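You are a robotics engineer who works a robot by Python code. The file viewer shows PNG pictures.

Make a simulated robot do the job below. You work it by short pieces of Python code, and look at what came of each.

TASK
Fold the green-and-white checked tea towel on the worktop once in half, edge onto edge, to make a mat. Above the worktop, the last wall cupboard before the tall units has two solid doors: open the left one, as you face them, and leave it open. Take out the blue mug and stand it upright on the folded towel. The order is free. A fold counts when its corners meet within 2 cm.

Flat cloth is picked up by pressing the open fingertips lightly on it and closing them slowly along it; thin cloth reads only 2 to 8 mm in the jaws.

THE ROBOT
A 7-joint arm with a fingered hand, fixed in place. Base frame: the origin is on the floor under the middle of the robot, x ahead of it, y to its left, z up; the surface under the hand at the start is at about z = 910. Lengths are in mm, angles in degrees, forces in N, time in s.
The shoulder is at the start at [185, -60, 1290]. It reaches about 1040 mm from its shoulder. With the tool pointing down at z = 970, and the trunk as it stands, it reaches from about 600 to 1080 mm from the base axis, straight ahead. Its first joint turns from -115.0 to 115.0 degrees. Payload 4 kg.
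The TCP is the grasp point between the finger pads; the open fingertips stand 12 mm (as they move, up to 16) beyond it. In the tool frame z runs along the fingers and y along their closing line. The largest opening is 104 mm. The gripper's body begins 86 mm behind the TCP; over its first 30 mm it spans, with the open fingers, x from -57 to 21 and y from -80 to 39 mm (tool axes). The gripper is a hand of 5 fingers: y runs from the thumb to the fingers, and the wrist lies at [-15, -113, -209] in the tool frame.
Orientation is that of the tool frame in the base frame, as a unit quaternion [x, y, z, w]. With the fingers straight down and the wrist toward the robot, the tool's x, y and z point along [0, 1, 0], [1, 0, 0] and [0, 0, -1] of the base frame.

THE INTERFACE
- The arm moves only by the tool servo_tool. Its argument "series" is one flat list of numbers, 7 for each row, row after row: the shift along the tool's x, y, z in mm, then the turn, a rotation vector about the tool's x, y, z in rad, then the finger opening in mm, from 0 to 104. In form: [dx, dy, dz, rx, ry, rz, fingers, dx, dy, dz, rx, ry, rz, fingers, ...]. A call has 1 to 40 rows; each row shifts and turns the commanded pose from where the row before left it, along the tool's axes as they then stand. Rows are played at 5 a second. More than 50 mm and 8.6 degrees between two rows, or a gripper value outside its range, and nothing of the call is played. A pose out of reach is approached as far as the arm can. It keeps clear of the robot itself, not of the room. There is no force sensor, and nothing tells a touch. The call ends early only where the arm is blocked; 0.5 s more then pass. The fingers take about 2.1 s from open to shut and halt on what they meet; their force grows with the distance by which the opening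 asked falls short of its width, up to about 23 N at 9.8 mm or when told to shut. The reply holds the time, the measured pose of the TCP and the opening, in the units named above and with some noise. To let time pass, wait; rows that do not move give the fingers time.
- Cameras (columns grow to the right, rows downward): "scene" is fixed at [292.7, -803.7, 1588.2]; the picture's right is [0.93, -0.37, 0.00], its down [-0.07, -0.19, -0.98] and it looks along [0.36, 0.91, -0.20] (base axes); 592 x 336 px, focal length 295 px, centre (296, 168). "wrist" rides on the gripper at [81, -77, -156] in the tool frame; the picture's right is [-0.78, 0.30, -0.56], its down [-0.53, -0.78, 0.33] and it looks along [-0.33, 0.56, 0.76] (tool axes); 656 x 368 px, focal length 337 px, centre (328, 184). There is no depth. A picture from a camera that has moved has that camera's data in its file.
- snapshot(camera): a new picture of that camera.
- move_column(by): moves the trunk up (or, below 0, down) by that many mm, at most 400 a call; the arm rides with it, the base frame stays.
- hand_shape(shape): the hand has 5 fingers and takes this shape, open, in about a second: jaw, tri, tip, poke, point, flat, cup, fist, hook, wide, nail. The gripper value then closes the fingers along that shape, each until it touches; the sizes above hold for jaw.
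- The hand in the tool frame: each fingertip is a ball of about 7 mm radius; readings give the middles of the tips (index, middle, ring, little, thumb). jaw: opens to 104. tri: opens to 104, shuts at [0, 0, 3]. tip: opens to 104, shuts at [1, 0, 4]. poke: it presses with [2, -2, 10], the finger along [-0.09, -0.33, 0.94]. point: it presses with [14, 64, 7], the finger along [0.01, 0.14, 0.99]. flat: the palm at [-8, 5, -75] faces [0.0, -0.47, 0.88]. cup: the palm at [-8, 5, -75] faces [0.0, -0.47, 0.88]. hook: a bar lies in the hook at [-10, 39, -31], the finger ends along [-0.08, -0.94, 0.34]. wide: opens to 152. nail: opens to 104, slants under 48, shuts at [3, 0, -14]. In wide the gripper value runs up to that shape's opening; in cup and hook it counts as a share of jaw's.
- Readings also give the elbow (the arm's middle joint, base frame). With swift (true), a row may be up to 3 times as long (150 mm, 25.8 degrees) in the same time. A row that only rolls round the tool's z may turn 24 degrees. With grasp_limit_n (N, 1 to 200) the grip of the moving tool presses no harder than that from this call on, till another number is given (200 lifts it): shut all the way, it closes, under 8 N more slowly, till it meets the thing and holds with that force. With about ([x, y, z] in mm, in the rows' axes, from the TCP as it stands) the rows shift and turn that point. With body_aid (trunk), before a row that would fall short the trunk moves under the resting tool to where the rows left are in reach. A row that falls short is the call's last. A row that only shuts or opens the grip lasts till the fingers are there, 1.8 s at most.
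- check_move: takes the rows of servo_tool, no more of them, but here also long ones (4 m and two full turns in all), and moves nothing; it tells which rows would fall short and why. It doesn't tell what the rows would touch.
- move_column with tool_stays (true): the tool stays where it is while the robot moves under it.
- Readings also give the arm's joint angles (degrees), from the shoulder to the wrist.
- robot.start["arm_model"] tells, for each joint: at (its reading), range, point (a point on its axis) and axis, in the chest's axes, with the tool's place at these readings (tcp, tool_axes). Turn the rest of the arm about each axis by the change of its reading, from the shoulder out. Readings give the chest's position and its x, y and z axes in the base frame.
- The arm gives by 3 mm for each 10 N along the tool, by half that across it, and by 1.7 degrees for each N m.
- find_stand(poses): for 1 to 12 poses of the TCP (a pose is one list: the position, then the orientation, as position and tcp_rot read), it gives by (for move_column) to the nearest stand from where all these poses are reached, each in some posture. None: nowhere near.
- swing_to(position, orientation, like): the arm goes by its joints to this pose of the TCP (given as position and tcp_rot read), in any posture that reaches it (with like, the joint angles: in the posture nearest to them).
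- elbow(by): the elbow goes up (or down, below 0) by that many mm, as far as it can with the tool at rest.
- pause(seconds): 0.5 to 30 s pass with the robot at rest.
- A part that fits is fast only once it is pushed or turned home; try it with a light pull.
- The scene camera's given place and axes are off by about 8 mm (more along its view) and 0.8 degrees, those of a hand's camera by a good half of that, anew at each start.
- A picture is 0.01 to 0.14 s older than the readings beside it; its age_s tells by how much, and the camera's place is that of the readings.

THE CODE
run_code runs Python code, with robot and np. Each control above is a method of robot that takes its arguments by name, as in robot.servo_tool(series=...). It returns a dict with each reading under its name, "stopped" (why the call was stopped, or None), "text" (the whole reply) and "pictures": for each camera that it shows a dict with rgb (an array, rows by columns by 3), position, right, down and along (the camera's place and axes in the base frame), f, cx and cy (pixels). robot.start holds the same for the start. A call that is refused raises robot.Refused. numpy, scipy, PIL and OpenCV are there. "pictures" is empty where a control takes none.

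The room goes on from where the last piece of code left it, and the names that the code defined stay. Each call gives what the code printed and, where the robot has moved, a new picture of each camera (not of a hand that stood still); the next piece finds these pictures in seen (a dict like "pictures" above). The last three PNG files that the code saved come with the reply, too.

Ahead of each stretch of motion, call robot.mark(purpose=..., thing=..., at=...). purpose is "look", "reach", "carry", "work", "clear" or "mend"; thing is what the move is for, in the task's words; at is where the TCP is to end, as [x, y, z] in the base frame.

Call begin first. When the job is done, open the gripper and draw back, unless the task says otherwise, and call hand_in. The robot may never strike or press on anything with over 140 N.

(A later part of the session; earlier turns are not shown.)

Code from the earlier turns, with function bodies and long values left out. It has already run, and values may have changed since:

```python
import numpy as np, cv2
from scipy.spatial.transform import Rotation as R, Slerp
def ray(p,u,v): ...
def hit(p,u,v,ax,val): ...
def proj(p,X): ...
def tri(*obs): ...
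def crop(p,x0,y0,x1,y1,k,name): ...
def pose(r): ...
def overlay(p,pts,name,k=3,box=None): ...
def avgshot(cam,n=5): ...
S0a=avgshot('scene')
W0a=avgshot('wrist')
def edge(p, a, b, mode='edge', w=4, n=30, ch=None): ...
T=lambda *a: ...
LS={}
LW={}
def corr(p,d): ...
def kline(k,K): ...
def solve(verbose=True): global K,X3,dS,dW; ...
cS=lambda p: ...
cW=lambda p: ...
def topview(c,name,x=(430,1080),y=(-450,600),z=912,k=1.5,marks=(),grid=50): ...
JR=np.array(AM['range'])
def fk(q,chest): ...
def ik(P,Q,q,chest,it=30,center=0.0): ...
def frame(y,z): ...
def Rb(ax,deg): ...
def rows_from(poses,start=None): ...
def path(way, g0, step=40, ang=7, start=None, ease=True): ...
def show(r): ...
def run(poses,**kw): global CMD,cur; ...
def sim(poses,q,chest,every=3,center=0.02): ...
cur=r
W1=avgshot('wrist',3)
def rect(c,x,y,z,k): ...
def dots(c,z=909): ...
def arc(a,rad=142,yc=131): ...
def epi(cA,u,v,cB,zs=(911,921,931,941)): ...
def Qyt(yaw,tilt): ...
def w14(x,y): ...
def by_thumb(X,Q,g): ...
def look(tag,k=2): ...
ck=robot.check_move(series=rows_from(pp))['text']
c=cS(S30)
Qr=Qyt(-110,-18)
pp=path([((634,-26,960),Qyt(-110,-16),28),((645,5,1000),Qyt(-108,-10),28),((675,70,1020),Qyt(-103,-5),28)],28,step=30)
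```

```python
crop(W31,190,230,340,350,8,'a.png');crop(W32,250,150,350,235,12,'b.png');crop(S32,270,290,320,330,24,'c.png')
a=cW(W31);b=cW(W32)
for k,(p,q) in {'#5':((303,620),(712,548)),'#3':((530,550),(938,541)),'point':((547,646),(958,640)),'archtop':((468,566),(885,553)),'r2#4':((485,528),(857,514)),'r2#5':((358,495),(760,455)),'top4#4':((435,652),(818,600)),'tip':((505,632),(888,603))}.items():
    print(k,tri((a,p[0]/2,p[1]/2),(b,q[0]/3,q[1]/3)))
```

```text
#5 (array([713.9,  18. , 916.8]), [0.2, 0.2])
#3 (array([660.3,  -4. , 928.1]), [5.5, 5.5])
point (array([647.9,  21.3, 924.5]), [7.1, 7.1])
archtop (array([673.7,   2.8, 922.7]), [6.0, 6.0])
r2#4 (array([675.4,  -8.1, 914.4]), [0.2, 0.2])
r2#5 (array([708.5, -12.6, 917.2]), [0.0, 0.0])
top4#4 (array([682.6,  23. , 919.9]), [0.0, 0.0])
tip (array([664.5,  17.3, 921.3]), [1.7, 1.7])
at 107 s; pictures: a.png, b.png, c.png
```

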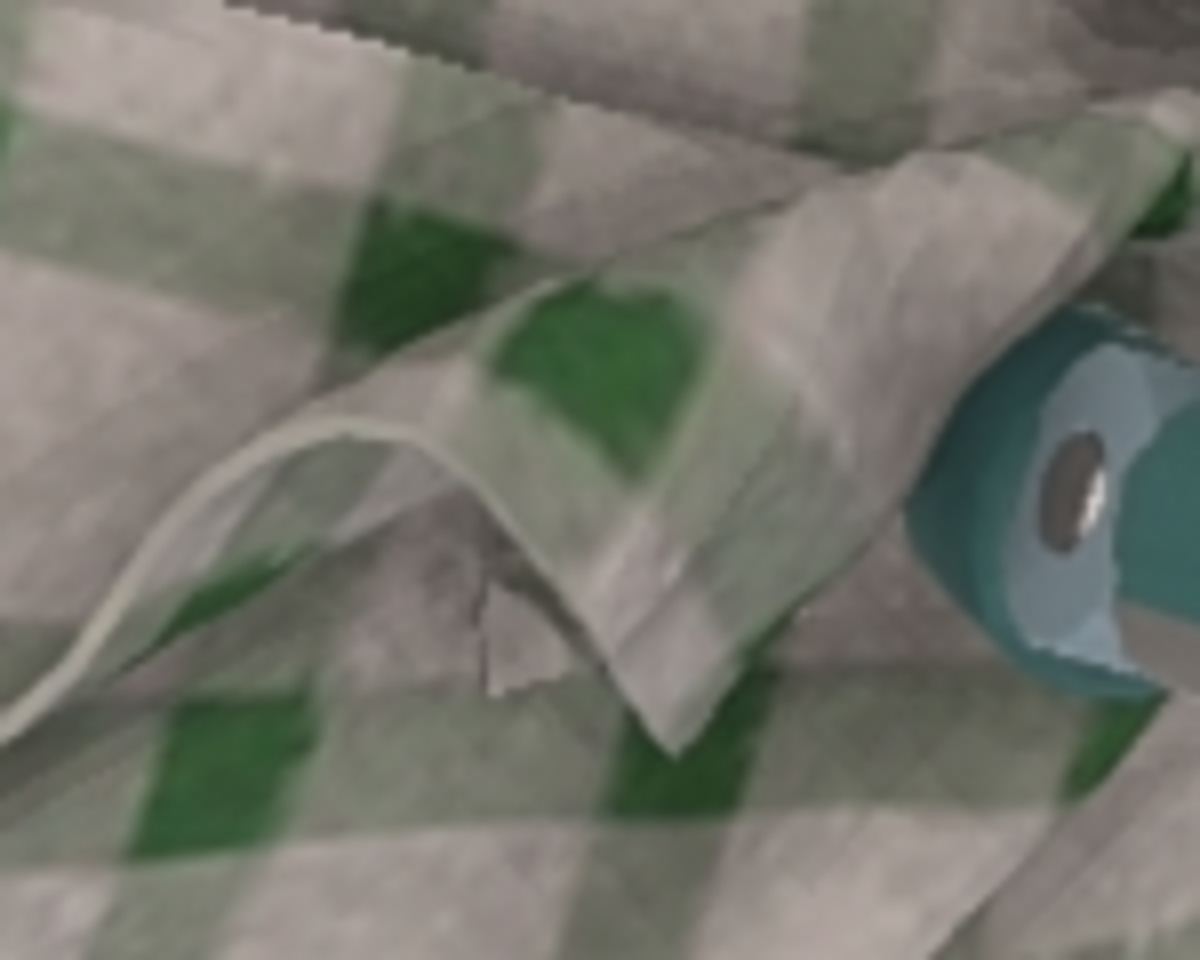

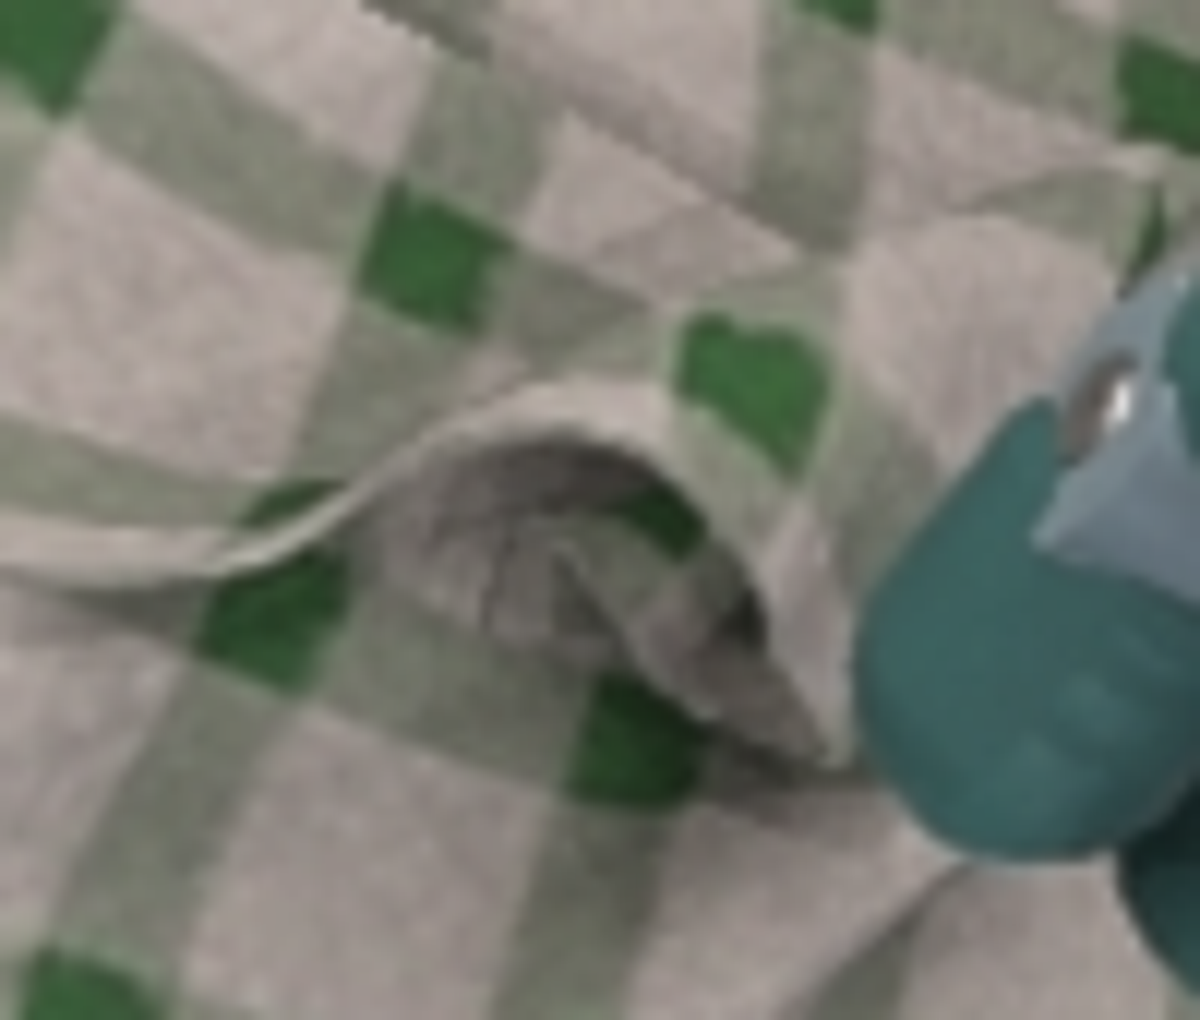

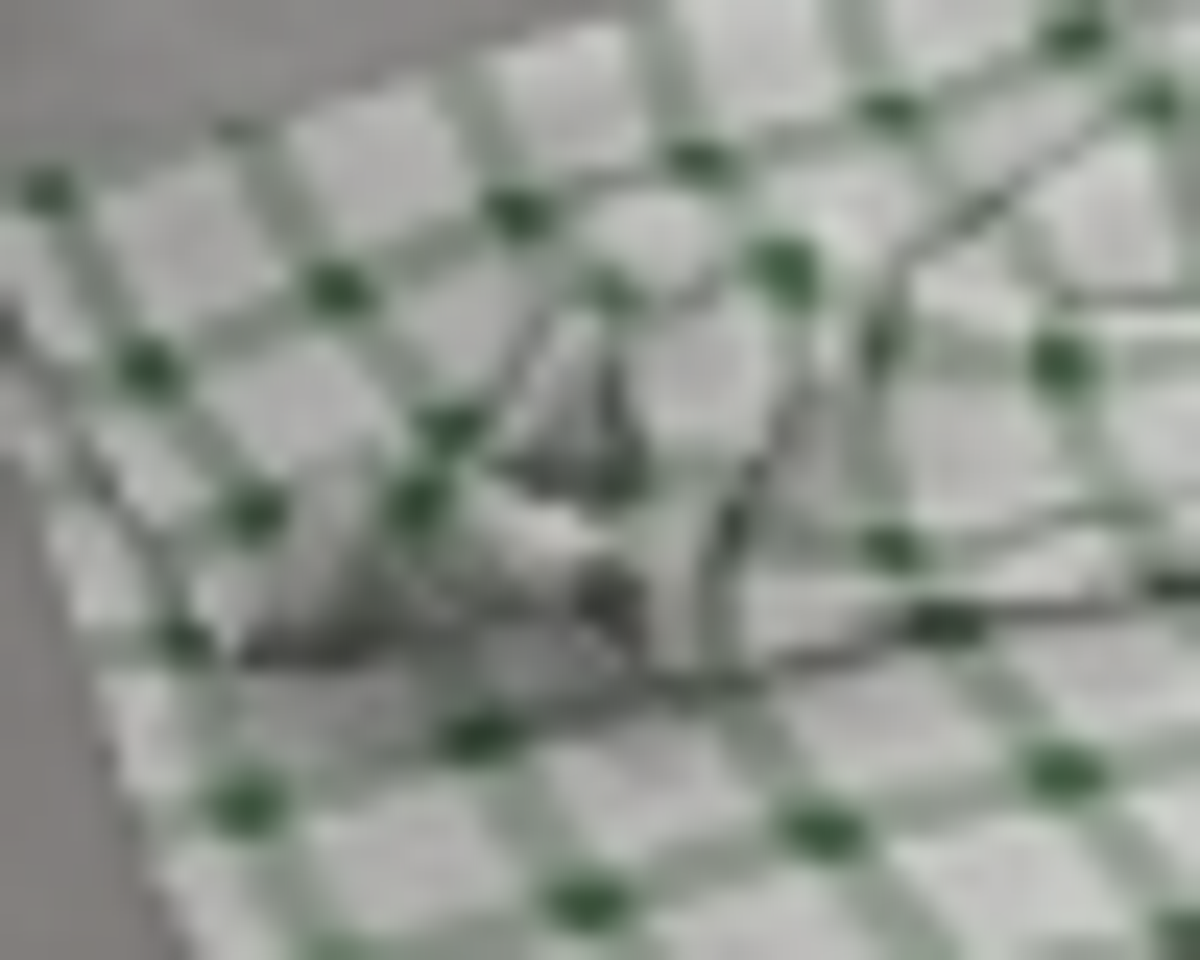

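```python
b=cW(W32);c=cS(S32)
w=lambda x,y:(250+x/12,150+y/12); sc=lambda x,y:(270+x/24,290+y/24)
print('#3',tri((b,*w(755,385)),(c,*sc(785,272))))
print('#4',tri((b,*w(290,505)),(c,*sc(878,345))))
for nm,uv in {'archtop':w(560,425),'point':w(835,765),'tip':w(490,630),'flank':w(350,510),'pinch':w(1150,160)}.items():
    print(nm,[(z,X,((p-(270,290))*24).round()) for z,X,p in epi(b,*uv,c,(920,930,940,950))])
topview(c,'c.png',x=(540,980),y=(-130,170),z=914,k=3)
```

```text
#3 (array([665. ,   9.9, 953.2]), [0.5, 0.5])
#4 (array([685.1,  20. , 929.2]), [1.2, 1.2])
archtop [(920, array([665.,   3., 920.]), array([802., 512.])), (930, array([669.,   7., 930.]), array([817., 423.])), (940, array([673.,  12., 940.]), array([833., 335.])), (950, array([677.,  16., 950.]), array([849., 248.]))]
point [(920, array([637.,  21., 920.]), array([576., 480.])), (930, array([643.,  24., 930.]), array([602., 394.])), (940, array([648.,  28., 940.]), array([627., 308.])), (950, array([653.,  31., 950.]), array([652., 222.]))]
tip [(920, array([666.,  20., 920.]), array([767., 435.])), (930, array([670.,  23., 930.]), array([784., 351.])), (940, array([675.,  27., 940.]), array([801., 268.])), (950, array([679.,  31., 950.]), array([818., 185.]))]
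flank [(920, array([679.,  15., 920.]), array([859., 436.])), (930, array([682.,  19., 930.]), array([872., 352.])), (940, array([686.,  22., 940.]), array([885., 269.])), (950, array([689.,  26., 950.]), array([898., 186.]))]
pinch [(920, array([620., -37., 920.]), array([611., 786.])), (930, array([625., -32., 930.]), array([636., 681.])), (940, array([631., -26., 940.]), array([661., 577.])), (950, array([637., -20., 950.]), array([686., 473.]))]
at 107 s; pictures: c.png
```

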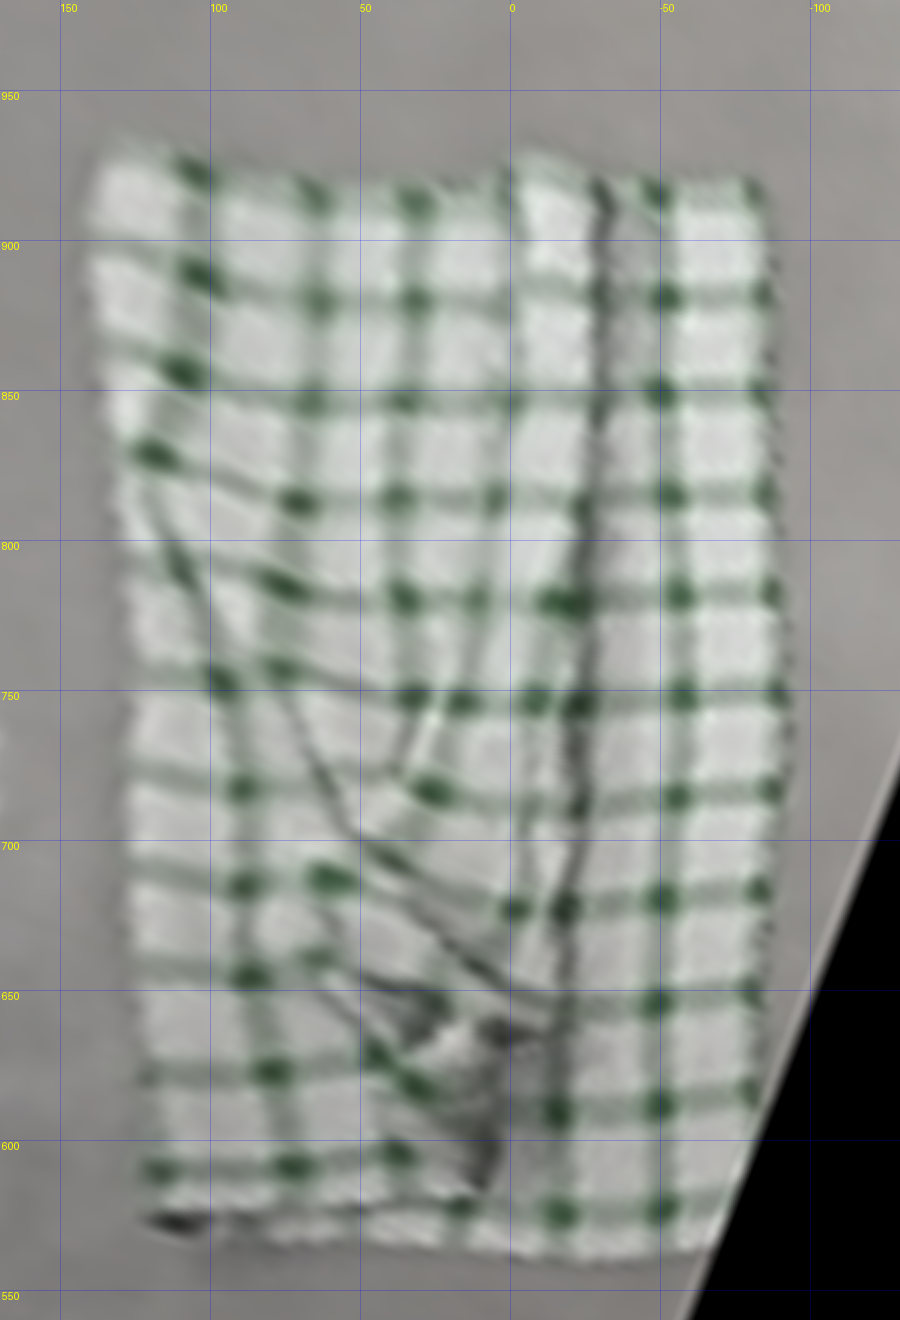

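```python
Qw=Qyt(-105,14)
way=[by_thumb((677,68,965),Qyt(-104,8),56),by_thumb((675,46,934),Qw,64)]
pp=path(way,28,step=22)
sw=[by_thumb(X,Qw,64) for X in [(672,15,930),(667,-10,929),(653,-38,928),(625,-60,927),(590,-76,927),(568,-86,934)]]
pp+=path(sw,64,step=14,start=pp[-1][:2],ease=False)
pp+=path([by_thumb((585,-60,990),Qyt(-103,8),64)],64,step=25,start=pp[-1][:2])
sim(pp,cur['joint angles'],np.array(cur['chest position']),4)
ck=robot.check_move(series=rows_from(pp))['text'];print(len(pp),ck)
if 'every row' in ck:
    robot.mark(purpose='mend',thing='tea towel',at=[float(x) for x in pp[-1][0]])
    r=run(pp);robot.snapshot(camera='wrist')
    look(33,2);topview(cS(S33),'c.png',x=(540,980),y=(-130,170),z=914,k=3)
```

```text
0 [ 674.   65. 1012.] q [ -8.  17.  23. 105. 150. -86. -36.] err 0 0 elb [ 396.  -22. 1384.] wr [ 683.  168. 1227.]
4 [666.  16. 953.] q [-11.  25.  20. 110. 141. -90. -27.] err 0 0 elb [ 445.   -7. 1359.] wr [ 691.  170. 1133.]
8 [661. -31. 942.] q [ -8.  24.  19. 114. 138. -87. -28.] err 0 0 elb [ 442.  -20. 1363.] wr [ 688.  129. 1118.]
12 [639. -79. 940.] q [ -4.  20.  17. 121. 135. -82. -29.] err 0 0 elb [ 418.  -37. 1376.] wr [ 667.   80. 1116.]
16 [ 594. -107.  940.] q [ -2.  14.  17. 129. 135. -78. -29.] err 0 0 elb [ 382.  -45. 1391.] wr [ 621.   52. 1115.]
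20 [ 561. -119.  955.] q [ -0.   8.  17. 134. 136. -76. -32.] err 0 0 elb [ 337.  -49. 1404.] wr [ 587.   38. 1134.]
23 [576. -98. 999.] q [  1.   3.  17. 129. 140. -78. -41.] err 0 0 elb [ 301.  -49. 1411.] wr [ 593.   43. 1190.]
24 every row is in reach
fingertips at the last pose, as now bent (base frame): [[577.0, -119.0, 996.0], [561.0, -116.0, 996.0], [544.0, -112.0, 1000.0], [530.0, -109.0, 1012.0], [580.0, -78.0, 992.0]]
stopped None t 111.9 pos [576.4, -96.6, 997.1] gap 63.1 
 q [-2.7, 2.9, 14.2, 129.2, 140.5, -77.9, -40.8] elbow [301.7, -48.4, 1413.8] chest [240.7, -0.1, 989.9] 
 tips [[6.7, 39.0, 4.4], [-10.3, 38.8, 3.5], [-27.3, 38.8, 1.3], [-43.9, 42.5, -12.3], [-1.0, -39.8, 2.7]]
 err [ 0.2  1.6 -1.4] [ 0.  -0.1  0.1]
at 112 s; pictures: scene, wrist, a.png, b.png, c.png
```

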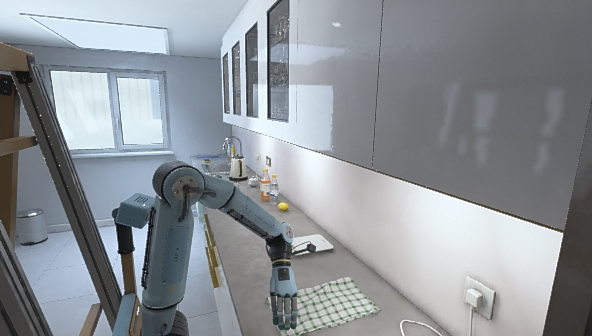

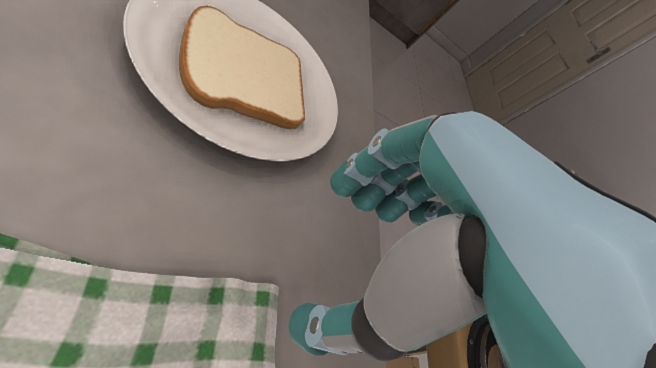

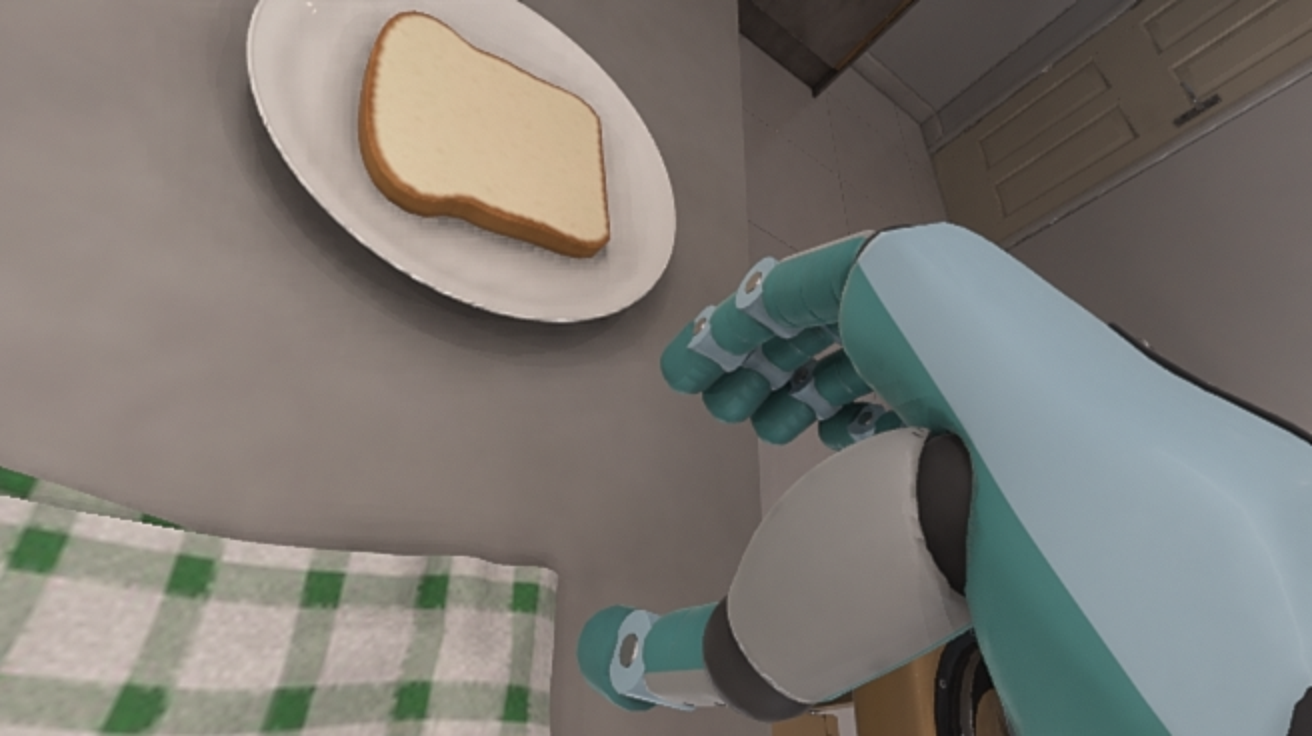

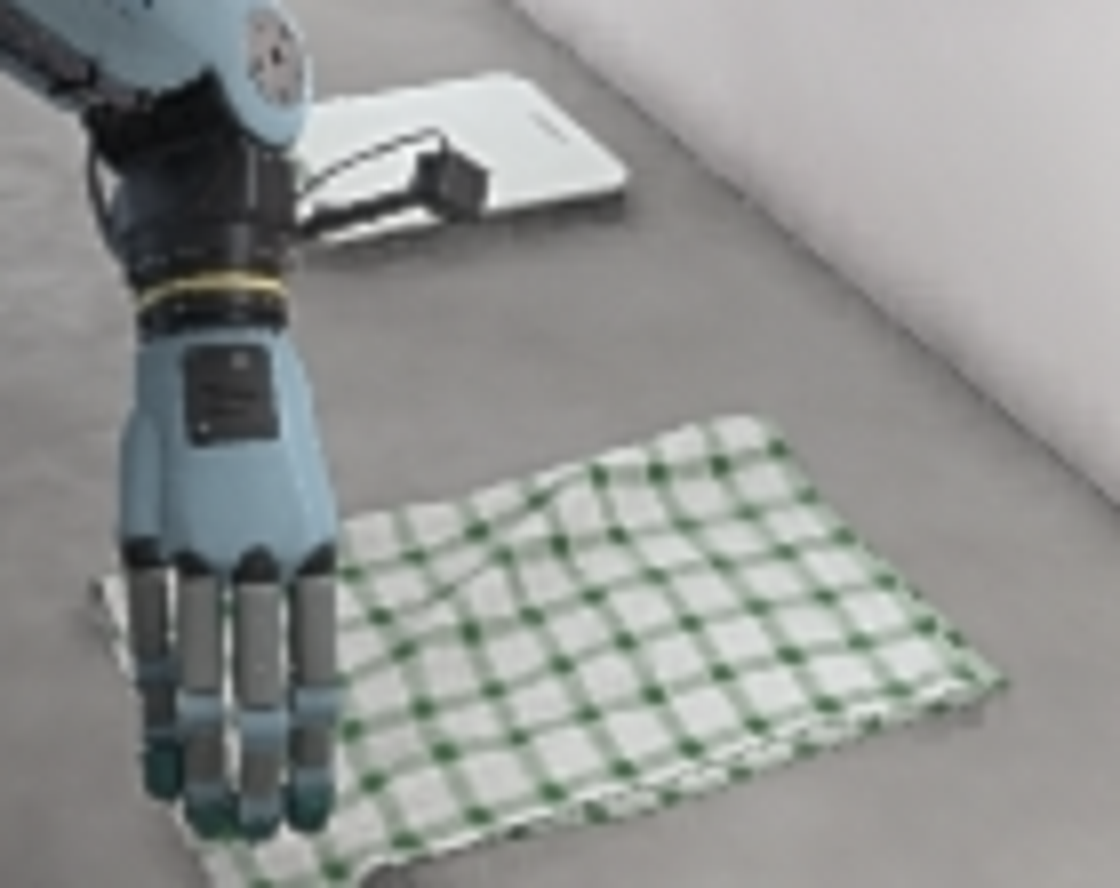

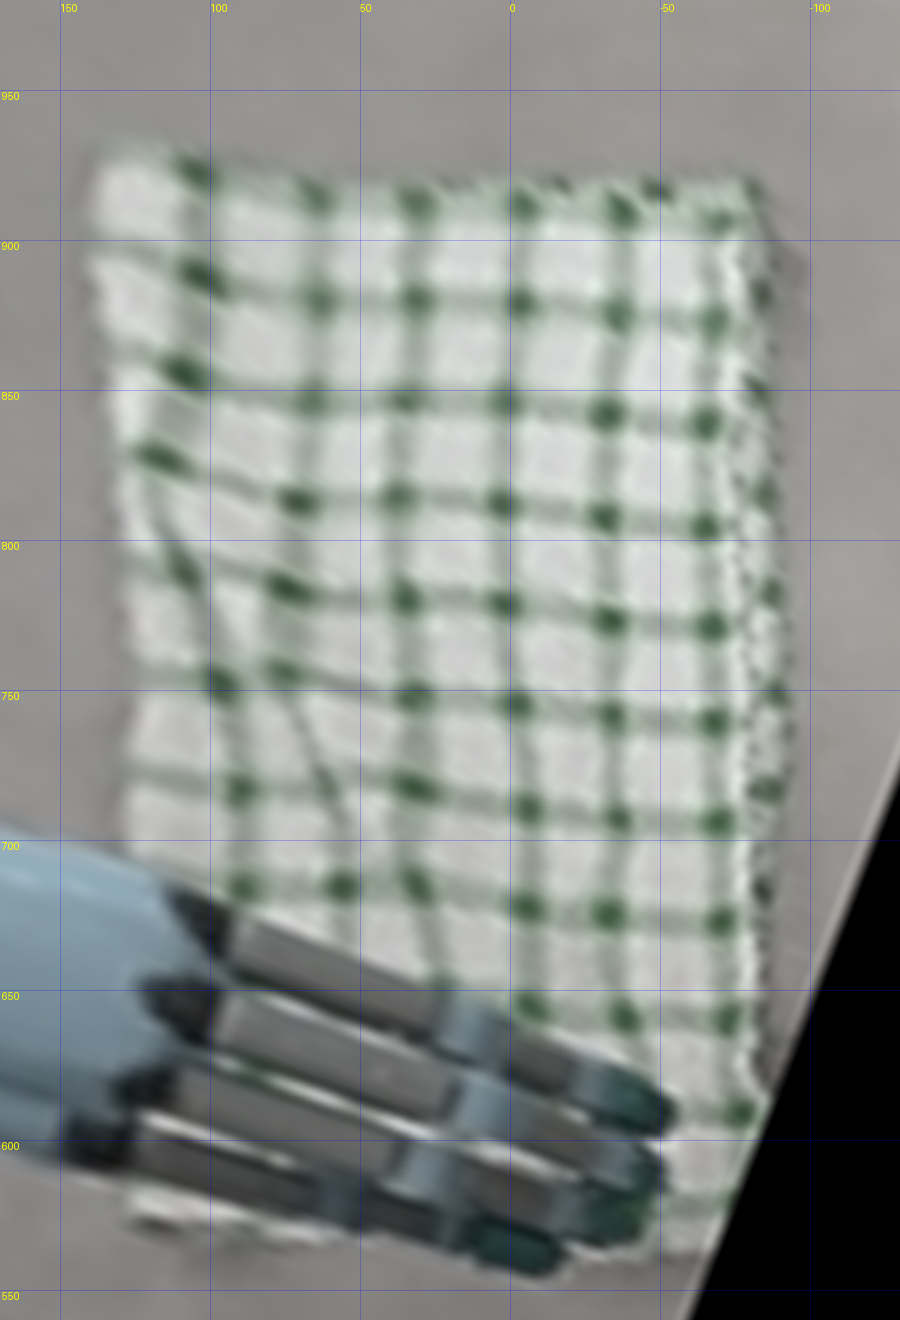

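```python
topview(cW(W33),'a.png',x=(530,730),y=(-130,0),z=914,k=5,grid=20)
crop(S33,355,295,390,320,28,'b.png')
for z in (912,916,920): print(z,hit(cW(W33),557/2,571/2,2,z))
crop(W33,200,250,310,368,8,'c.png')
```

```text
912 [564.  -97.1 912. ]
916 [566.  -95.8 916. ]
920 [568.  -94.5 920. ]
at 112 s; pictures: a.png, b.png, c.png
```

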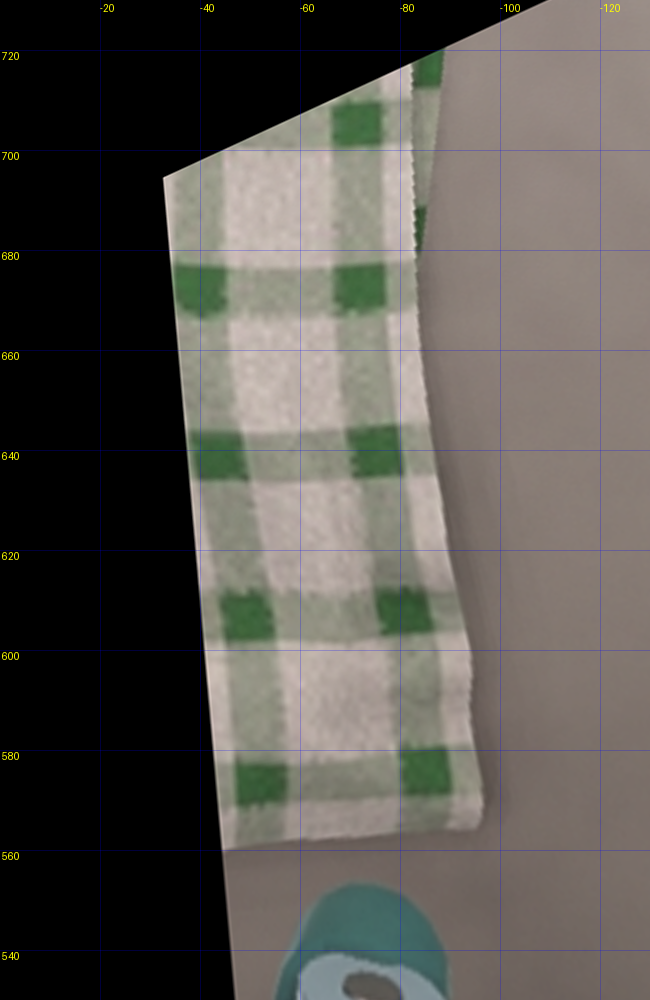

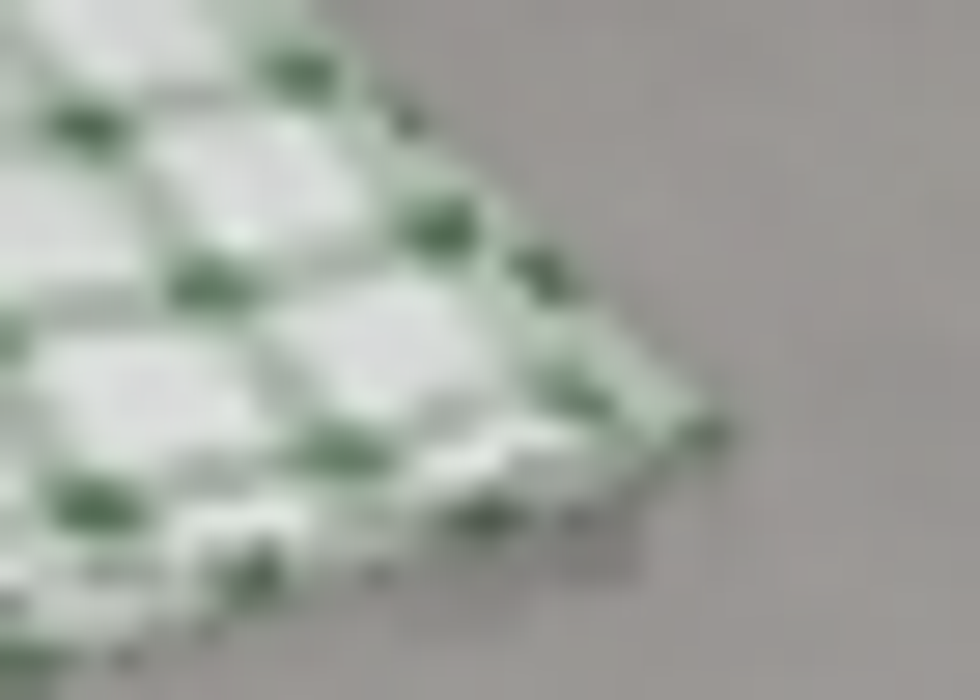

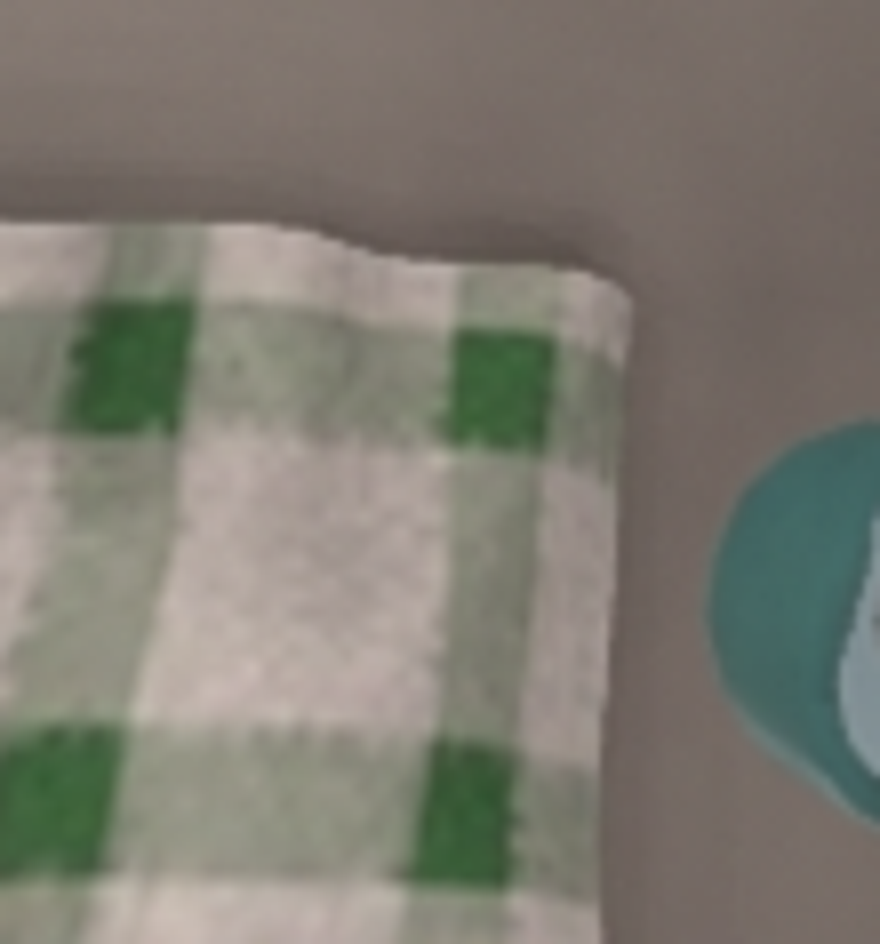

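```python
def xz(c,uv):
    o,d=ray(c,*uv);s_=d[2]/d[0];return 'slope %.4f'%s_,[(x,round(o[2]+s_*(x-o[0]),1)) for x in (750,770,790,810,830)]
c=cW(W1);print(c['position'])
for nm,pts in {'door':((520,0),(840,478)),'dark top':((345,0),(840,680)),'dark':((325,0),(840,755)),'bottom':((228,0),(840,878))}.items():
    for p in pts: print(nm,xz(c,(586+p[0]/12,p[1]/12)))
c=cS(S0a)
for k in('doorbot','stripbot'):
    for uv in LS[k]: print('S',k,xz(c,uv))
for uv in LW['doorbot']: print('W0',xz(cW(W0a),uv))
print(cur['joint angles'])
```

```text
[ 453.   394.5 1472.9]
door ('slope -0.0822', [(750, np.float64(1448.5)), (770, np.float64(1446.9)), (790, np.float64(1445.2)), (810, np.float64(1443.6)), (830, np.float64(1442.0))])
door ('slope -0.0821', [(750, np.float64(1448.5)), (770, np.float64(1446.9)), (790, np.float64(1445.3)), (810, np.float64(1443.6)), (830, np.float64(1442.0))])
dark top ('slope -0.1024', [(750, np.float64(1442.5)), (770, np.float64(1440.5)), (790, np.float64(1438.4)), (810, np.float64(1436.4)), (830, np.float64(1434.3))])
dark top ('slope -0.0991', [(750, np.float64(1443.5)), (770, np.float64(1441.5)), (790, np.float64(1439.5)), (810, np.float64(1437.6)), (830, np.float64(1435.6))])
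dark ('slope -0.1048', [(750, np.float64(1441.8)), (770, np.float64(1439.7)), (790, np.float64(1437.6)), (810, np.float64(1435.5)), (830, np.float64(1433.4))])
dark ('slope -0.1057', [(750, np.float64(1441.5)), (770, np.float64(1439.4)), (790, np.float64(1437.3)), (810, np.float64(1435.2)), (830, np.float64(1433.1))])
bottom ('slope -0.1163', [(750, np.float64(1438.4)), (770, np.float64(1436.1)), (790, np.float64(1433.7)), (810, np.float64(1431.4)), (830, np.float64(1429.1))])
bottom ('slope -0.1169', [(750, np.float64(1438.2)), (770, np.float64(1435.9)), (790, np.float64(1433.5)), (810, np.float64(1431.2)), (830, np.float64(1428.9))])
S doorbot ('slope -0.3319', [(750, np.float64(1448.7)), (770, np.float64(1442.0)), (790, np.float64(1435.4)), (810, np.float64(1428.8)), (830, np.float64(1422.1))])
S doorbot ('slope -0.3339', [(750, np.float64(1447.8)), (770, np.float64(1441.1)), (790, np.float64(1434.5)), (810, np.float64(1427.8)), (830, np.float64(1421.1))])
S stripbot ('slope -0.3425', [(750, np.float64(1444.0)), (770, np.float64(1437.1)), (790, np.float64(1430.3)), (810, np.float64(1423.4)), (830, np.float64(1416.6))])
S stripbot ('slope -0.3411', [(750, np.float64(1444.6)), (770, np.float64(1437.8)), (790, np.float64(1430.9)), (810, np.float64(1424.1)), (830, np.float64(1417.3))])
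W0 ('slope -1.0814', [(750, np.float64(1449.2)), (770, np.float64(1427.6)), (790, np.float64(1405.9)), (810, np.float64(1384.3)), (830, np.float64(1362.7))])
W0 ('slope -1.0825', [(750, np.float64(1448.9)), (770, np.float64(1427.2)), (790, np.float64(1405.6)), (810, np.float64(1383.9)), (830, np.float64(1362.3))])
[-2.7, 2.9, 14.2, 129.2, 140.5, -77.9, -40.8]
at 112 s; pictures: none, as the robot has not moved
```

```python
def Qup(yaw,tilt): return Rb('z',yaw)*Rb('y',tilt)*frame([1,0,0],[0,0,1])
chest=np.array(cur['chest position']);q0=np.array(cur['joint angles'])
Pt=np.array([715,-90,1350.]);Qt_=Qup(0,20)
for seed in ([-3,3,14,120,150,70,30],[-30,10,-30,120,150,70,30],[20,10,40,120,130,70,30],[0,5,0,120,100,70,60]):
    q,ep,ea,pts=ik(Pt,Qt_,seed,chest,it=200,center=0.02);print(q.round(),round(ep),round(ea),pts[3].round(),pts[5].round())
H=np.array([760.,298])
def doorpt(th,r,off,z):
    a=np.radians(th);d=np.array([-np.sin(a),-np.cos(a)]);n=np.array([np.cos(a),-np.sin(a)])
    return np.r_[H+r*d+off*n,z]
for dz in (0,-130):
  for rr,yf in ((440,.5),(370,.5),(370,0)):
    ch=chest+[-dz*0.179,0,dz];print('trunk',dz,'r',rr,'yawf',yf)
    pp=[(doorpt(t,rr,18,1440),Qup(-t*yf,10),50) for t in np.arange(0,91,5)]
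    q,_,_,_=ik(pp[0][0],pp[0][1],[20,10,40,120,130,70,30],ch,it=200,center=.02)
    sim(pp,q,ch,3,center=.05)
```

```text
[  8.  -7.   5. 140. 164.  76.   3.] 56 13 [ 232.  -56. 1416.] [ 532.  -76. 1188.]
[-25.  -7. -26. 140. 164.  76.  -2.] 56 14 [ 231.  -84. 1415.] [ 532.  -76. 1187.]
[ 31.  -7.  26. 140. 164.  76.   6.] 55 13 [ 233.  -36. 1415.] [ 532.  -76. 1188.]
[  5.  -7.   2. 140. 164.  76.   2.] 56 13 [ 232.  -58. 1416.] [ 532.  -76. 1188.]
trunk 0 r 440 yawf 0.5
0 [ 778. -142. 1440.] q [ 46.   2.  37. 120. 164.  75.   7.] err 34 8 elb [ 290.  -78. 1413.] wr [ 629. -127. 1252.]
3 [ 664. -132. 1440.] q [ 32. -15.  20. 136. 164.  75.   7.] err 65 16 elb [ 184.   -9. 1409.] wr [ 514.  -98. 1246.]
6 [ 556.  -92. 1440.] q [ 26. -18.  20. 147. 164.  71.   4.] err 160 28 elb [ 160.   -6. 1405.] wr [ 469.  -67. 1195.]
9 [ 462.  -26. 1440.] q [  0. -18.  24. 147. 164.  79. -20.] err 251 54 elb [ 144.  -44. 1405.] wr [ 442.   53. 1193.]
12 [ 388.   62. 1440.] q [-112.  -18.  -23.  147.  164.  115. -111.] err 247 63 elb [ 291. -144. 1405.] wr [ 267.  169. 1193.]
15 [ 340.  167. 1440.] q [-106.    3.   -7.  147.  164.  115. -116.] err 338 86 elb [ 228.   -0. 1412.] wr [ 195.  221. 1107.]
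18 [ 320.  280. 1440.] q [ -38.   41.   74.  130.  141.  115. -172.] err 258 63 elb [ 443.  148. 1302.] wr [ 200.  341. 1087.]
trunk 0 r 370 yawf 0.5
0 [ 778.  -72. 1440.] q [ 37.   1.  38. 122. 164.  75.  -1.] err 67 16 elb [ 286.  -65. 1414.] wr [ 625.  -58. 1246.]
3 [ 682.  -64. 1440.] q [ 23. -13.  24. 136. 164.  77.  -4.] err 108 26 elb [ 189.  -21. 1411.] wr [ 523.  -34. 1234.]
6 [ 591.  -31. 1440.] q [ 12. -18.  23. 147. 164.  78. -11.] err 167 39 elb [ 149.  -24. 1405.] wr [ 462.    5. 1193.]
9 [ 511.   24. 1440.] q [-37. -18.   7. 147. 164. 102. -44.] err 221 61 elb [ 163. -113. 1406.] wr [ 397.  100. 1200.]
12 [ 449.   97. 1440.] q [-112.  -18.  -44.  147.  164.  115.  -96.] err 165 55 elb [ 304. -146. 1403.] wr [ 363.  151. 1176.]
15 [ 407.  185. 1440.] q [-110.   -0.  -22.  147.  164.  115.  -98.] err 310 83 elb [ 241.  -21. 1414.] wr [ 248.  218. 1121.]
18 [ 390.  280. 1440.] q [ -37.   29.   64.  135.  164.  115. -140.] err 285 71 elb [ 394.   99. 1354.] wr [ 235.  311. 1084.]
trunk 0 r 370 yawf 0
0 [ 778.  -72. 1440.] q [ 37.   1.  38. 122. 164.  75.  -1.] err 67 16 elb [ 286.  -65. 1414.] wr [ 625.  -58. 1246.]
3 [ 682.  -64. 1440.] q [ 24. -13.  22. 135. 164.  75.   5.] err 73 18 elb [ 189.  -22. 1411.] wr [ 527.  -51. 1244.]
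6 [ 591.  -31. 1440.] q [ 17. -18.  19. 147. 164.  72.   7.] err 131 23 elb [ 153.  -20. 1405.] wr [ 468.  -31. 1197.]
9 [ 511.   24. 1440.] q [  3. -18.  23. 147. 164.  71.  -2.] err 194 36 elb [ 145.  -40. 1405.] wr [ 449.   38. 1194.]
12 [ 449.   97. 1440.] q [-39. -18.  20. 147. 164.  92. -34.] err 231 60 elb [ 158. -110. 1405.] wr [ 344.  144. 1196.]
15 [ 407.  185. 1440.] q [-112.  -18.  -29.  147.  164.  115.  -73.] err 160 55 elb [ 295. -144. 1404.] wr [ 295.  167. 1189.]
18 [ 390.  280. 1440.] q [-112.   -7.  -21.  147.  164.  115.  -62.] err 226 69 elb [ 260.  -72. 1416.] wr [ 244.  200. 1154.]
trunk -130 r 440 yawf 0.5
0 [ 778. -142. 1440.] q [ 39.  -7.  25. 107. 164.  56.  17.] err 24 7 elb [ 263.  -39. 1286.] wr [ 630. -127. 1252.]
3 [ 664. -132. 1440.] q [ 44. -18.  23. 121. 164.  53.  22.] err 84 10 elb [ 204.   17. 1275.] wr [ 549. -129. 1219.]
6 [ 556.  -92. 1440.] q [ 40. -18.  21. 146. 164.  43.  28.] err 381 44 elb [ 199.   12. 1275.] wr [ 489. -114. 1067.]
9 [ 462.  -26. 1440.] q [ 41. -18.  33. 147. 164.  26.  43.] err 512 67 elb [ 203.   21. 1274.] wr [ 500.  -65. 1057.]
12 [ 388.   62. 1440.] q [ -55.  -18.   19.  128.   58. -101.   88.] err 152 15 elb [ 199. -131. 1275.] wr [ 315.  216. 1181.]
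15 [ 340.  167. 1440.] q [ -38.  -18.   44.  112.   59. -115.   78.] err 0 0 elb [ 165. -103. 1272.] wr [ 231.  269. 1254.]
18 [ 320.  280. 1440.] q [  20.  -18.   97.   94.   64. -115.   74.] err 17 2 elb [ 149.   24. 1262.] wr [ 236.  392. 1258.]
trunk -130 r 370 yawf 0.5
0 [ 778.  -72. 1440.] q [ 48. -10.  42. 109. 164.  55.   9.] err 58 16 elb [ 255.  -11. 1283.] wr [ 628.  -58. 1246.]
3 [ 682.  -64. 1440.] q [ 50. -18.  36. 121. 164.  52.  17.] err 111 17 elb [ 216.   31. 1274.] wr [ 571.  -80. 1206.]
6 [ 591.  -31. 1440.] q [ 44. -18.  33. 141. 164.  44.  26.] err 345 42 elb [ 207.   24. 1274.] wr [ 521.  -76. 1088.]
9 [ 511.   24. 1440.] q [ 17. -18.  45. 145. 161. -34.  81.] err 583 106 elb [ 172.   -2. 1272.] wr [ 469.   89. 1056.]
12 [ 449.   97. 1440.] q [ -54.  -18.   14.  121.   53. -100.   92.] err 61 6 elb [ 199. -130. 1276.] wr [ 349.  213. 1226.]
15 [ 407.  185. 1440.] q [ -48.  -11.   30.  110.   53. -115.   81.] err 0 0 elb [ 218.  -81. 1283.] wr [ 299.  287. 1254.]
18 [ 390.  280. 1440.] q [ -60.    6.   29.   95.   39. -115.   64.] err 58 14 elb [ 287.   21. 1278.] wr [ 292.  398. 1248.]
trunk -130 r 370 yawf 0
0 [ 778.  -72. 1440.] q [ 48. -10.  42. 109. 164.  55.   9.] err 58 16 elb [ 255.  -11. 1283.] wr [ 628.  -58. 1246.]
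3 [ 682.  -64. 1440.] q [ 41. -18.  28. 120. 164.  53.  21.] err 79 11 elb [ 202.   18. 1274.] wr [ 564.  -78. 1221.]
6 [ 591.  -31. 1440.] q [ 29. -18.  21. 135. 164.  49.  24.] err 258 26 elb [ 187.   -1. 1275.] wr [ 530.  -73. 1132.]
9 [ 511.   24. 1440.] q [ 24. -18.  28. 147. 164.  37.  34.] err 434 53 elb [ 181.   -4. 1274.] wr [ 493.  -19. 1061.]
12 [ 449.   97. 1440.] q [  4. -18.  44. 147. 164. -16.  77.] err 590 102 elb [ 162.  -25. 1272.] wr [ 428.  121. 1046.]
15 [ 407.  185. 1440.] q [-70. -18.  14. 120.  52. -90. 102.] err 51 5 elb [ 221. -145. 1276.] wr [ 269.  227. 1231.]
18 [ 390.  280. 1440.] q [-69.  -9.  21. 109.  51. -97.  98.] err 0 0 elb [ 239.  -82. 1285.] wr [ 242.  295. 1254.]
at 112 s; pictures: none, as the robot has not moved
```

```python
p0,r0,pts0,ax0=fk(np.zeros(7),np.zeros(3));print(pts0,ax0.round(3).tolist(),p0,r0.as_matrix().round(3).tolist())
SH=pts0[1].copy();L1=pts0[3][2]-SH[2];L2=pts0[5][2]-pts0[3][2];WT=r0.inv().apply(pts0[5]-p0);print(L1,L2,WT)
Rzy=lambda a,b,c:R.from_euler('ZYZ',[a,b,c],degrees=True)
def aik(P,Q,chest,psi):
    S=SH+chest;W=np.array(P)+Q.apply(WT);v=W-S;d=np.linalg.norm(v)
    if d>L1+L2-1 or d<100: return []
    e=v/d;q4=180-np.degrees(np.arccos((L1**2+L2**2-d*d)/(2*L1*L2)));al=np.arccos((L1**2+d*d-L2**2)/(2*L1*d))
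    ref=np.array([0,1.,0]) ;a=np.cross(e,ref)
    if np.linalg.norm(a)<1e-6: return []
    a/=np.linalg.norm(a);b=np.cross(e,a)
    n=a*np.cos(np.radians(psi))+b*np.sin(np.radians(psi));uu=e*np.cos(al)+n*np.sin(al);E=S+L1*uu
    f=(W-E)/L2;xx=f-uu*(f@uu);xx/=np.linalg.norm(xx);R3=R.from_matrix(np.array([xx,np.cross(uu,xx),uu]).T)
    a1=R3.as_euler('ZYZ',degrees=True);a2=((R3*Rb('y',q4)).inv()*Q*r0.inv()).as_euler('ZYZ',degrees=True)
    wr=lambda x:(x+180)%360-180;out=[]
    for A in (a1,[wr(a1[0]+180),-a1[1],wr(a1[2]+180)]):
        for B in (a2,[wr(a2[0]+180),-a2[1],wr(a2[2]+180)]):
            q=np.array([-A[0],A[1],A[2],q4,*B]);m=np.min(np.minimum(q-JR[:,0],JR[:,1]-q));out.append((q,m,E,W))
    return out
import warnings;warnings.filterwarnings('ignore')
Pc,Qc=pose(cur);best=min((s_ for ps in range(-180,180,1) for s_ in aik(Pc,Qc,chest,ps)),key=lambda s_:abs(s_[0]-q0).max());print(best[0],q0)
def bestpath(pp,chest,ok=lambda E,W:True,qs=None,step=5,mmin=4,maxd=25):
    layers=[]
    for P,Q,g in pp:
        L=[s_ for ps in range(-180,180,step) for s_ in aik(P,Q,chest,ps) if s_[1]>mmin and ok(s_[2],s_[3])]
        if not L: print('no solution at',np.round(P));return None
        layers.append(L)
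    pen=lambda L:np.array([max(0,20-s_[1])**2*.3 for s_ in L])
    c=pen(layers[0])+(0 if qs is None else np.array([np.sum((s_[0]-qs)**2)*.1 for s_ in layers[0]]));bk=[]
    for A,B in zip(layers,layers[1:]):
        D=np.array([s_[0] for s_ in B])[:,None]-np.array([s_[0] for s_ in A])[None];M=(D**2).sum(2)*.3+1e5*(abs(D).max(2)>maxd)+c[None]
        bk.append(M.argmin(1));c=M.min(1)+pen(B)
    i=c.argmin();tot=c[i];idx=[i]
    for b_ in bk[::-1]: i=b_[i];idx.append(i)
    return tot,[layers[k][j] for k,j in enumerate(idx[::-1])]
def prt(res,ev=3):
    if res is None: return
    print('cost',round(res[0]))
    for k,s_ in enumerate(res[1]):
        if k%ev==0 or k==len(res[1])-1: print('  ',k,s_[0].round(),'m',round(s_[1]),'E',s_[2].round(),'W',s_[3].round())
okE=lambda E,W:(E[0]>130) and (E[0]<370 or E[2]>1030) and E[2]>700
for dz in (0,-150):
  for rr,y0,y1 in ((420,0,0),(420,0,-45),(420,-30,-60),(420,30,0)):
    ch=chest+[-dz*0.179,0,dz];print('trunk',dz,'r',rr,'yaw',y0,y1)
    pp=[(doorpt(t,rr,18,1440),Qup(y0+(y1-y0)*t/85,10),50) for t in np.arange(0,86,5)]
    prt(bestpath(pp,ch,okE,step=6),6)
```

```text
[[ -0.6 -60.3 -99.6]
 [ -0.7 -60.3   0.4]
 [ -0.7 -60.3 127.6]
 [ 39.2 -60.3 424.4]
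 [ -0.9 -60.4 544.7]
 [ -1.1 -60.5 800.5]
 [ -1.1 -60.4 870.5]] [[0.0, 0.0, -1.0], [-0.0, 1.0, 0.0], [-0.001, -0.0, 1.0], [-0.0, 1.0, 0.0], [-0.001, -0.0, 1.0], [-0.0, 1.0, 0.0], [-0.001, -0.0, 1.0]] [  34.   -45.5 1035.9] [[-0.0, -0.799, 0.601], [1.0, -0.0, -0.0], [0.0, 0.601, 0.799]]
424.0340192033633 376.03758451093347 [ -15.  -113.5 -209.2]
[-11.4   8.7   5.7 117.3 141.1 -82.7 -44.6] [ -2.7   2.9  14.2 129.2 140.5 -77.9 -40.8]
trunk 0 r 420 yaw 0 0
no solution at [ 534.  -56. 1440.]
trunk 0 r 420 yaw 0 -45
no solution at [ 476.  -12. 1440.]
trunk 0 r 420 yaw -30 -60
cost 134085
   0 [ -63.   49.  -99.  104. -146.   47.   19.] m 18 E [ 386.  225. 1268.] W [ 657.  -35. 1254.]
   6 [ -97.   58. -129.  127. -144.   37.    7.] m 15 E [ 198.  297. 1215.] W [ 463.   33. 1254.]
   12 [ -19.   78.  136.  124.  -72. -104.  -27.] m 11 E [ 632.   76. 1075.] W [ 324.  197. 1254.]
   17 [-43.  83. 127. 100. -96. -98. -25.] m 17 E [ 550.  224. 1040.] W [ 282.  379. 1254.]
trunk 0 r 420 yaw 30 0
no solution at [ 534.  -56. 1440.]
trunk -150 r 420 yaw 0 0
no solution at [ 599.  -90. 1440.]
trunk -150 r 420 yaw 0 -45
no solution at [ 599.  -90. 1440.]
trunk -150 r 420 yaw -30 -60
no solution at [ 534.  -56. 1440.]
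trunk -150 r 420 yaw 30 0
no solution at [ 599.  -90. 1440.]
at 112 s; pictures: none, as the robot has not moved
```

```python
L1e=np.hypot(L1,40);L2e=np.hypot(L2,40);d1=np.degrees(np.arctan2(40,L1));d2=np.degrees(np.arctan2(40,L2))
def aik(P,Q,chest,psi):
    S=SH+chest;W=np.array(P)+Q.apply(WT);v=W-S;d=np.linalg.norm(v)
    if d>L1e+L2e-1 or d<100: return []
    e=v/d;q4=180-np.degrees(np.arccos((L1e**2+L2e**2-d*d)/(2*L1e*L2e)))+d1+d2;al=np.arccos((L1e**2+d*d-L2e**2)/(2*L1e*d))
    a=np.cross(e,[0,1.,0]);a/=np.linalg.norm(a);b=np.cross(e,a)
    n=a*np.cos(np.radians(psi))+b*np.sin(np.radians(psi));uu=e*np.cos(al)+n*np.sin(al);E=S+L1e*uu
    f=(W-E)/L2e;xx=f-uu*(f@uu);xx/=np.linalg.norm(xx);R3=R.from_matrix(np.array([xx,np.cross(uu,xx),uu]).T)*Rb('y',-d1)
    a1=R3.as_euler('ZYZ',degrees=True);a2=((R3*Rb('y',q4)).inv()*Q*r0.inv()).as_euler('ZYZ',degrees=True)
    wr=lambda x:(x+180)%360-180;out=[]
    for A in (a1,[wr(a1[0]+180),-a1[1],wr(a1[2]+180)]):
        for B in (a2,[wr(a2[0]+180),-a2[1],wr(a2[2]+180)]):
            q=np.array([-A[0],A[1],A[2],q4,*B]);m=np.min(np.minimum(q-JR[:,0],JR[:,1]-q));out.append((q,m,E,W))
    return out
best=min((s_ for ps in range(-180,180,1) for s_ in aik(Pc,Qc,chest,ps)),key=lambda s_:abs(s_[0]-q0).max());print(best[0],q0)
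for dz in (0,-120):
  for rr,y0,y1,tl in ((400,0,0,0),(400,-30,-60,0),(400,-40,-70,10),(300,-30,-60,0),(400,40,40,0)):
    ch=chest+[-dz*0.179,0,dz];print('trunk',dz,'r',rr,'yaw',y0,y1,tl)
    pp=[(doorpt(t,rr,18,1440),Qup(y0+(y1-y0)*t/85,tl),50) for t in np.arange(0,86,5)]
    prt(bestpath(pp,ch,okE,step=6,mmin=2),6)
```

```text
[ -1.6   3.2  15.5 129.1 140.4 -77.9 -40.6] [ -2.7   2.9  14.2 129.2 140.5 -77.9 -40.8]
trunk 0 r 400 yaw 0 0 0
no solution at [ 545.  -40. 1440.]
trunk 0 r 400 yaw -30 -60 0
cost 1003
   0 [ 46.  85. 122. 113. -34. -77.  64.] m 25 E [ 557. -339. 1052.] W [ 687.  -32. 1231.]
   6 [ 35.  87. 136. 138. -35. -97.  23.] m 9 E [ 600. -282. 1040.] W [ 499.   28. 1231.]
   12 [  -6.   85.  135.  138.  -66. -100.  -25.] m 9 E [ 654.   13. 1057.] W [ 363.  180. 1231.]
   17 [-27.  84. 123. 118. -86. -97. -29.] m 18 E [ 597.  162. 1058.] W [ 319.  351. 1231.]
trunk 0 r 400 yaw -40 -70 10
cost 964
   0 [ 40.  85. 126. 113. -30. -89.  48.] m 21 E [ 585. -303. 1053.] W [ 674.    5. 1254.]
   6 [  23.   89.  140.  134.  -45. -105.    4.] m 7 E [ 640. -202. 1031.] W [ 493.   67. 1254.]
   12 [ -13.   85.  135.  132.  -80. -101.  -33.] m 12 E [ 643.   61. 1054.] W [ 364.  219. 1254.]
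   17 [-33.  86. 126. 110. -99. -97. -33.] m 18 E [ 576.  196. 1046.] W [ 327.  390. 1254.]
trunk 0 r 300 yaw -30 -60 0
cost 406
   0 [ 32.  85. 121. 110. -39. -82.  56.] m 26 E [ 613. -256. 1051.] W [ 687.   68. 1231.]
   6 [ 24.  86. 128. 127. -45. -97.  25.] m 18 E [ 637. -204. 1047.] W [ 549.  114. 1231.]
   12 [   0.   84.  127.  127.  -65. -102.   -5.] m 13 E [ 660.  -32. 1057.] W [ 450.  230. 1231.]
   17 [-19.  86. 123. 112. -82. -97. -14.] m 18 E [ 628.  107. 1042.] W [ 419.  360. 1231.]
trunk 0 r 400 yaw 40 40 0
no solution at [ 517.  -20. 1440.]
trunk -120 r 400 yaw 0 0 0
no solution at [ 576.  -57. 1440.]
trunk -120 r 400 yaw -30 -60 0
cost 1304
   0 [ 47.  70. 127. 104. -21. -74.  64.] m 20 E [ 550. -326. 1036.] W [ 687.  -32. 1231.]
   6 [  48.   64.  140.  125.  -14. -100.   39.] m 7 E [ 525. -319. 1082.] W [ 499.   28. 1231.]
   12 [  -1.   66.  140.  125.  -49. -106.  -17.] m 7 E [ 635.  -31. 1073.] W [ 363.  180. 1231.]
   17 [-28.  68. 126. 105. -73. -98. -26.] m 17 E [ 585.  151. 1050.] W [ 319.  351. 1231.]
trunk -120 r 400 yaw -40 -70 10
cost 1309
   0 [ 41.  70. 130. 102. -17. -87.  50.] m 17 E [ 575. -292. 1042.] W [ 674.    5. 1254.]
   6 [  32.   68.  143.  121.  -26. -109.   15.] m 4 E [ 599. -239. 1058.] W [ 493.   67. 1254.]
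   12 [  -9.   66.  138.  117.  -64. -107.  -28.] m 8 E [ 629.   22. 1069.] W [ 364.  219. 1254.]
   17 [-35.  70. 127.  96. -88. -98. -30.] m 17 E [ 564.  189. 1038.] W [ 327.  390. 1254.]
trunk -120 r 300 yaw -30 -60 0
cost 486
   0 [ 34.  69. 124. 101. -25. -80.  58.] m 23 E [ 601. -250. 1044.] W [ 687.   68. 1231.]
   6 [  32.   64.  131.  116.  -25. -101.   36.] m 14 E [ 592. -229. 1079.] W [ 549.  114. 1231.]
   12 [ -2.  71. 134. 115. -53. -99.  -5.] m 13 E [ 653.  -20. 1033.] W [ 450.  230. 1231.]
   17 [ -19.   69.  124.  100.  -68. -100.  -12.] m 15 E [ 617.   96. 1045.] W [ 419.  360. 1231.]
trunk -120 r 400 yaw 40 40 0
no solution at [ 545.  -40. 1440.]
at 112 s; pictures: none, as the robot has not moved
```

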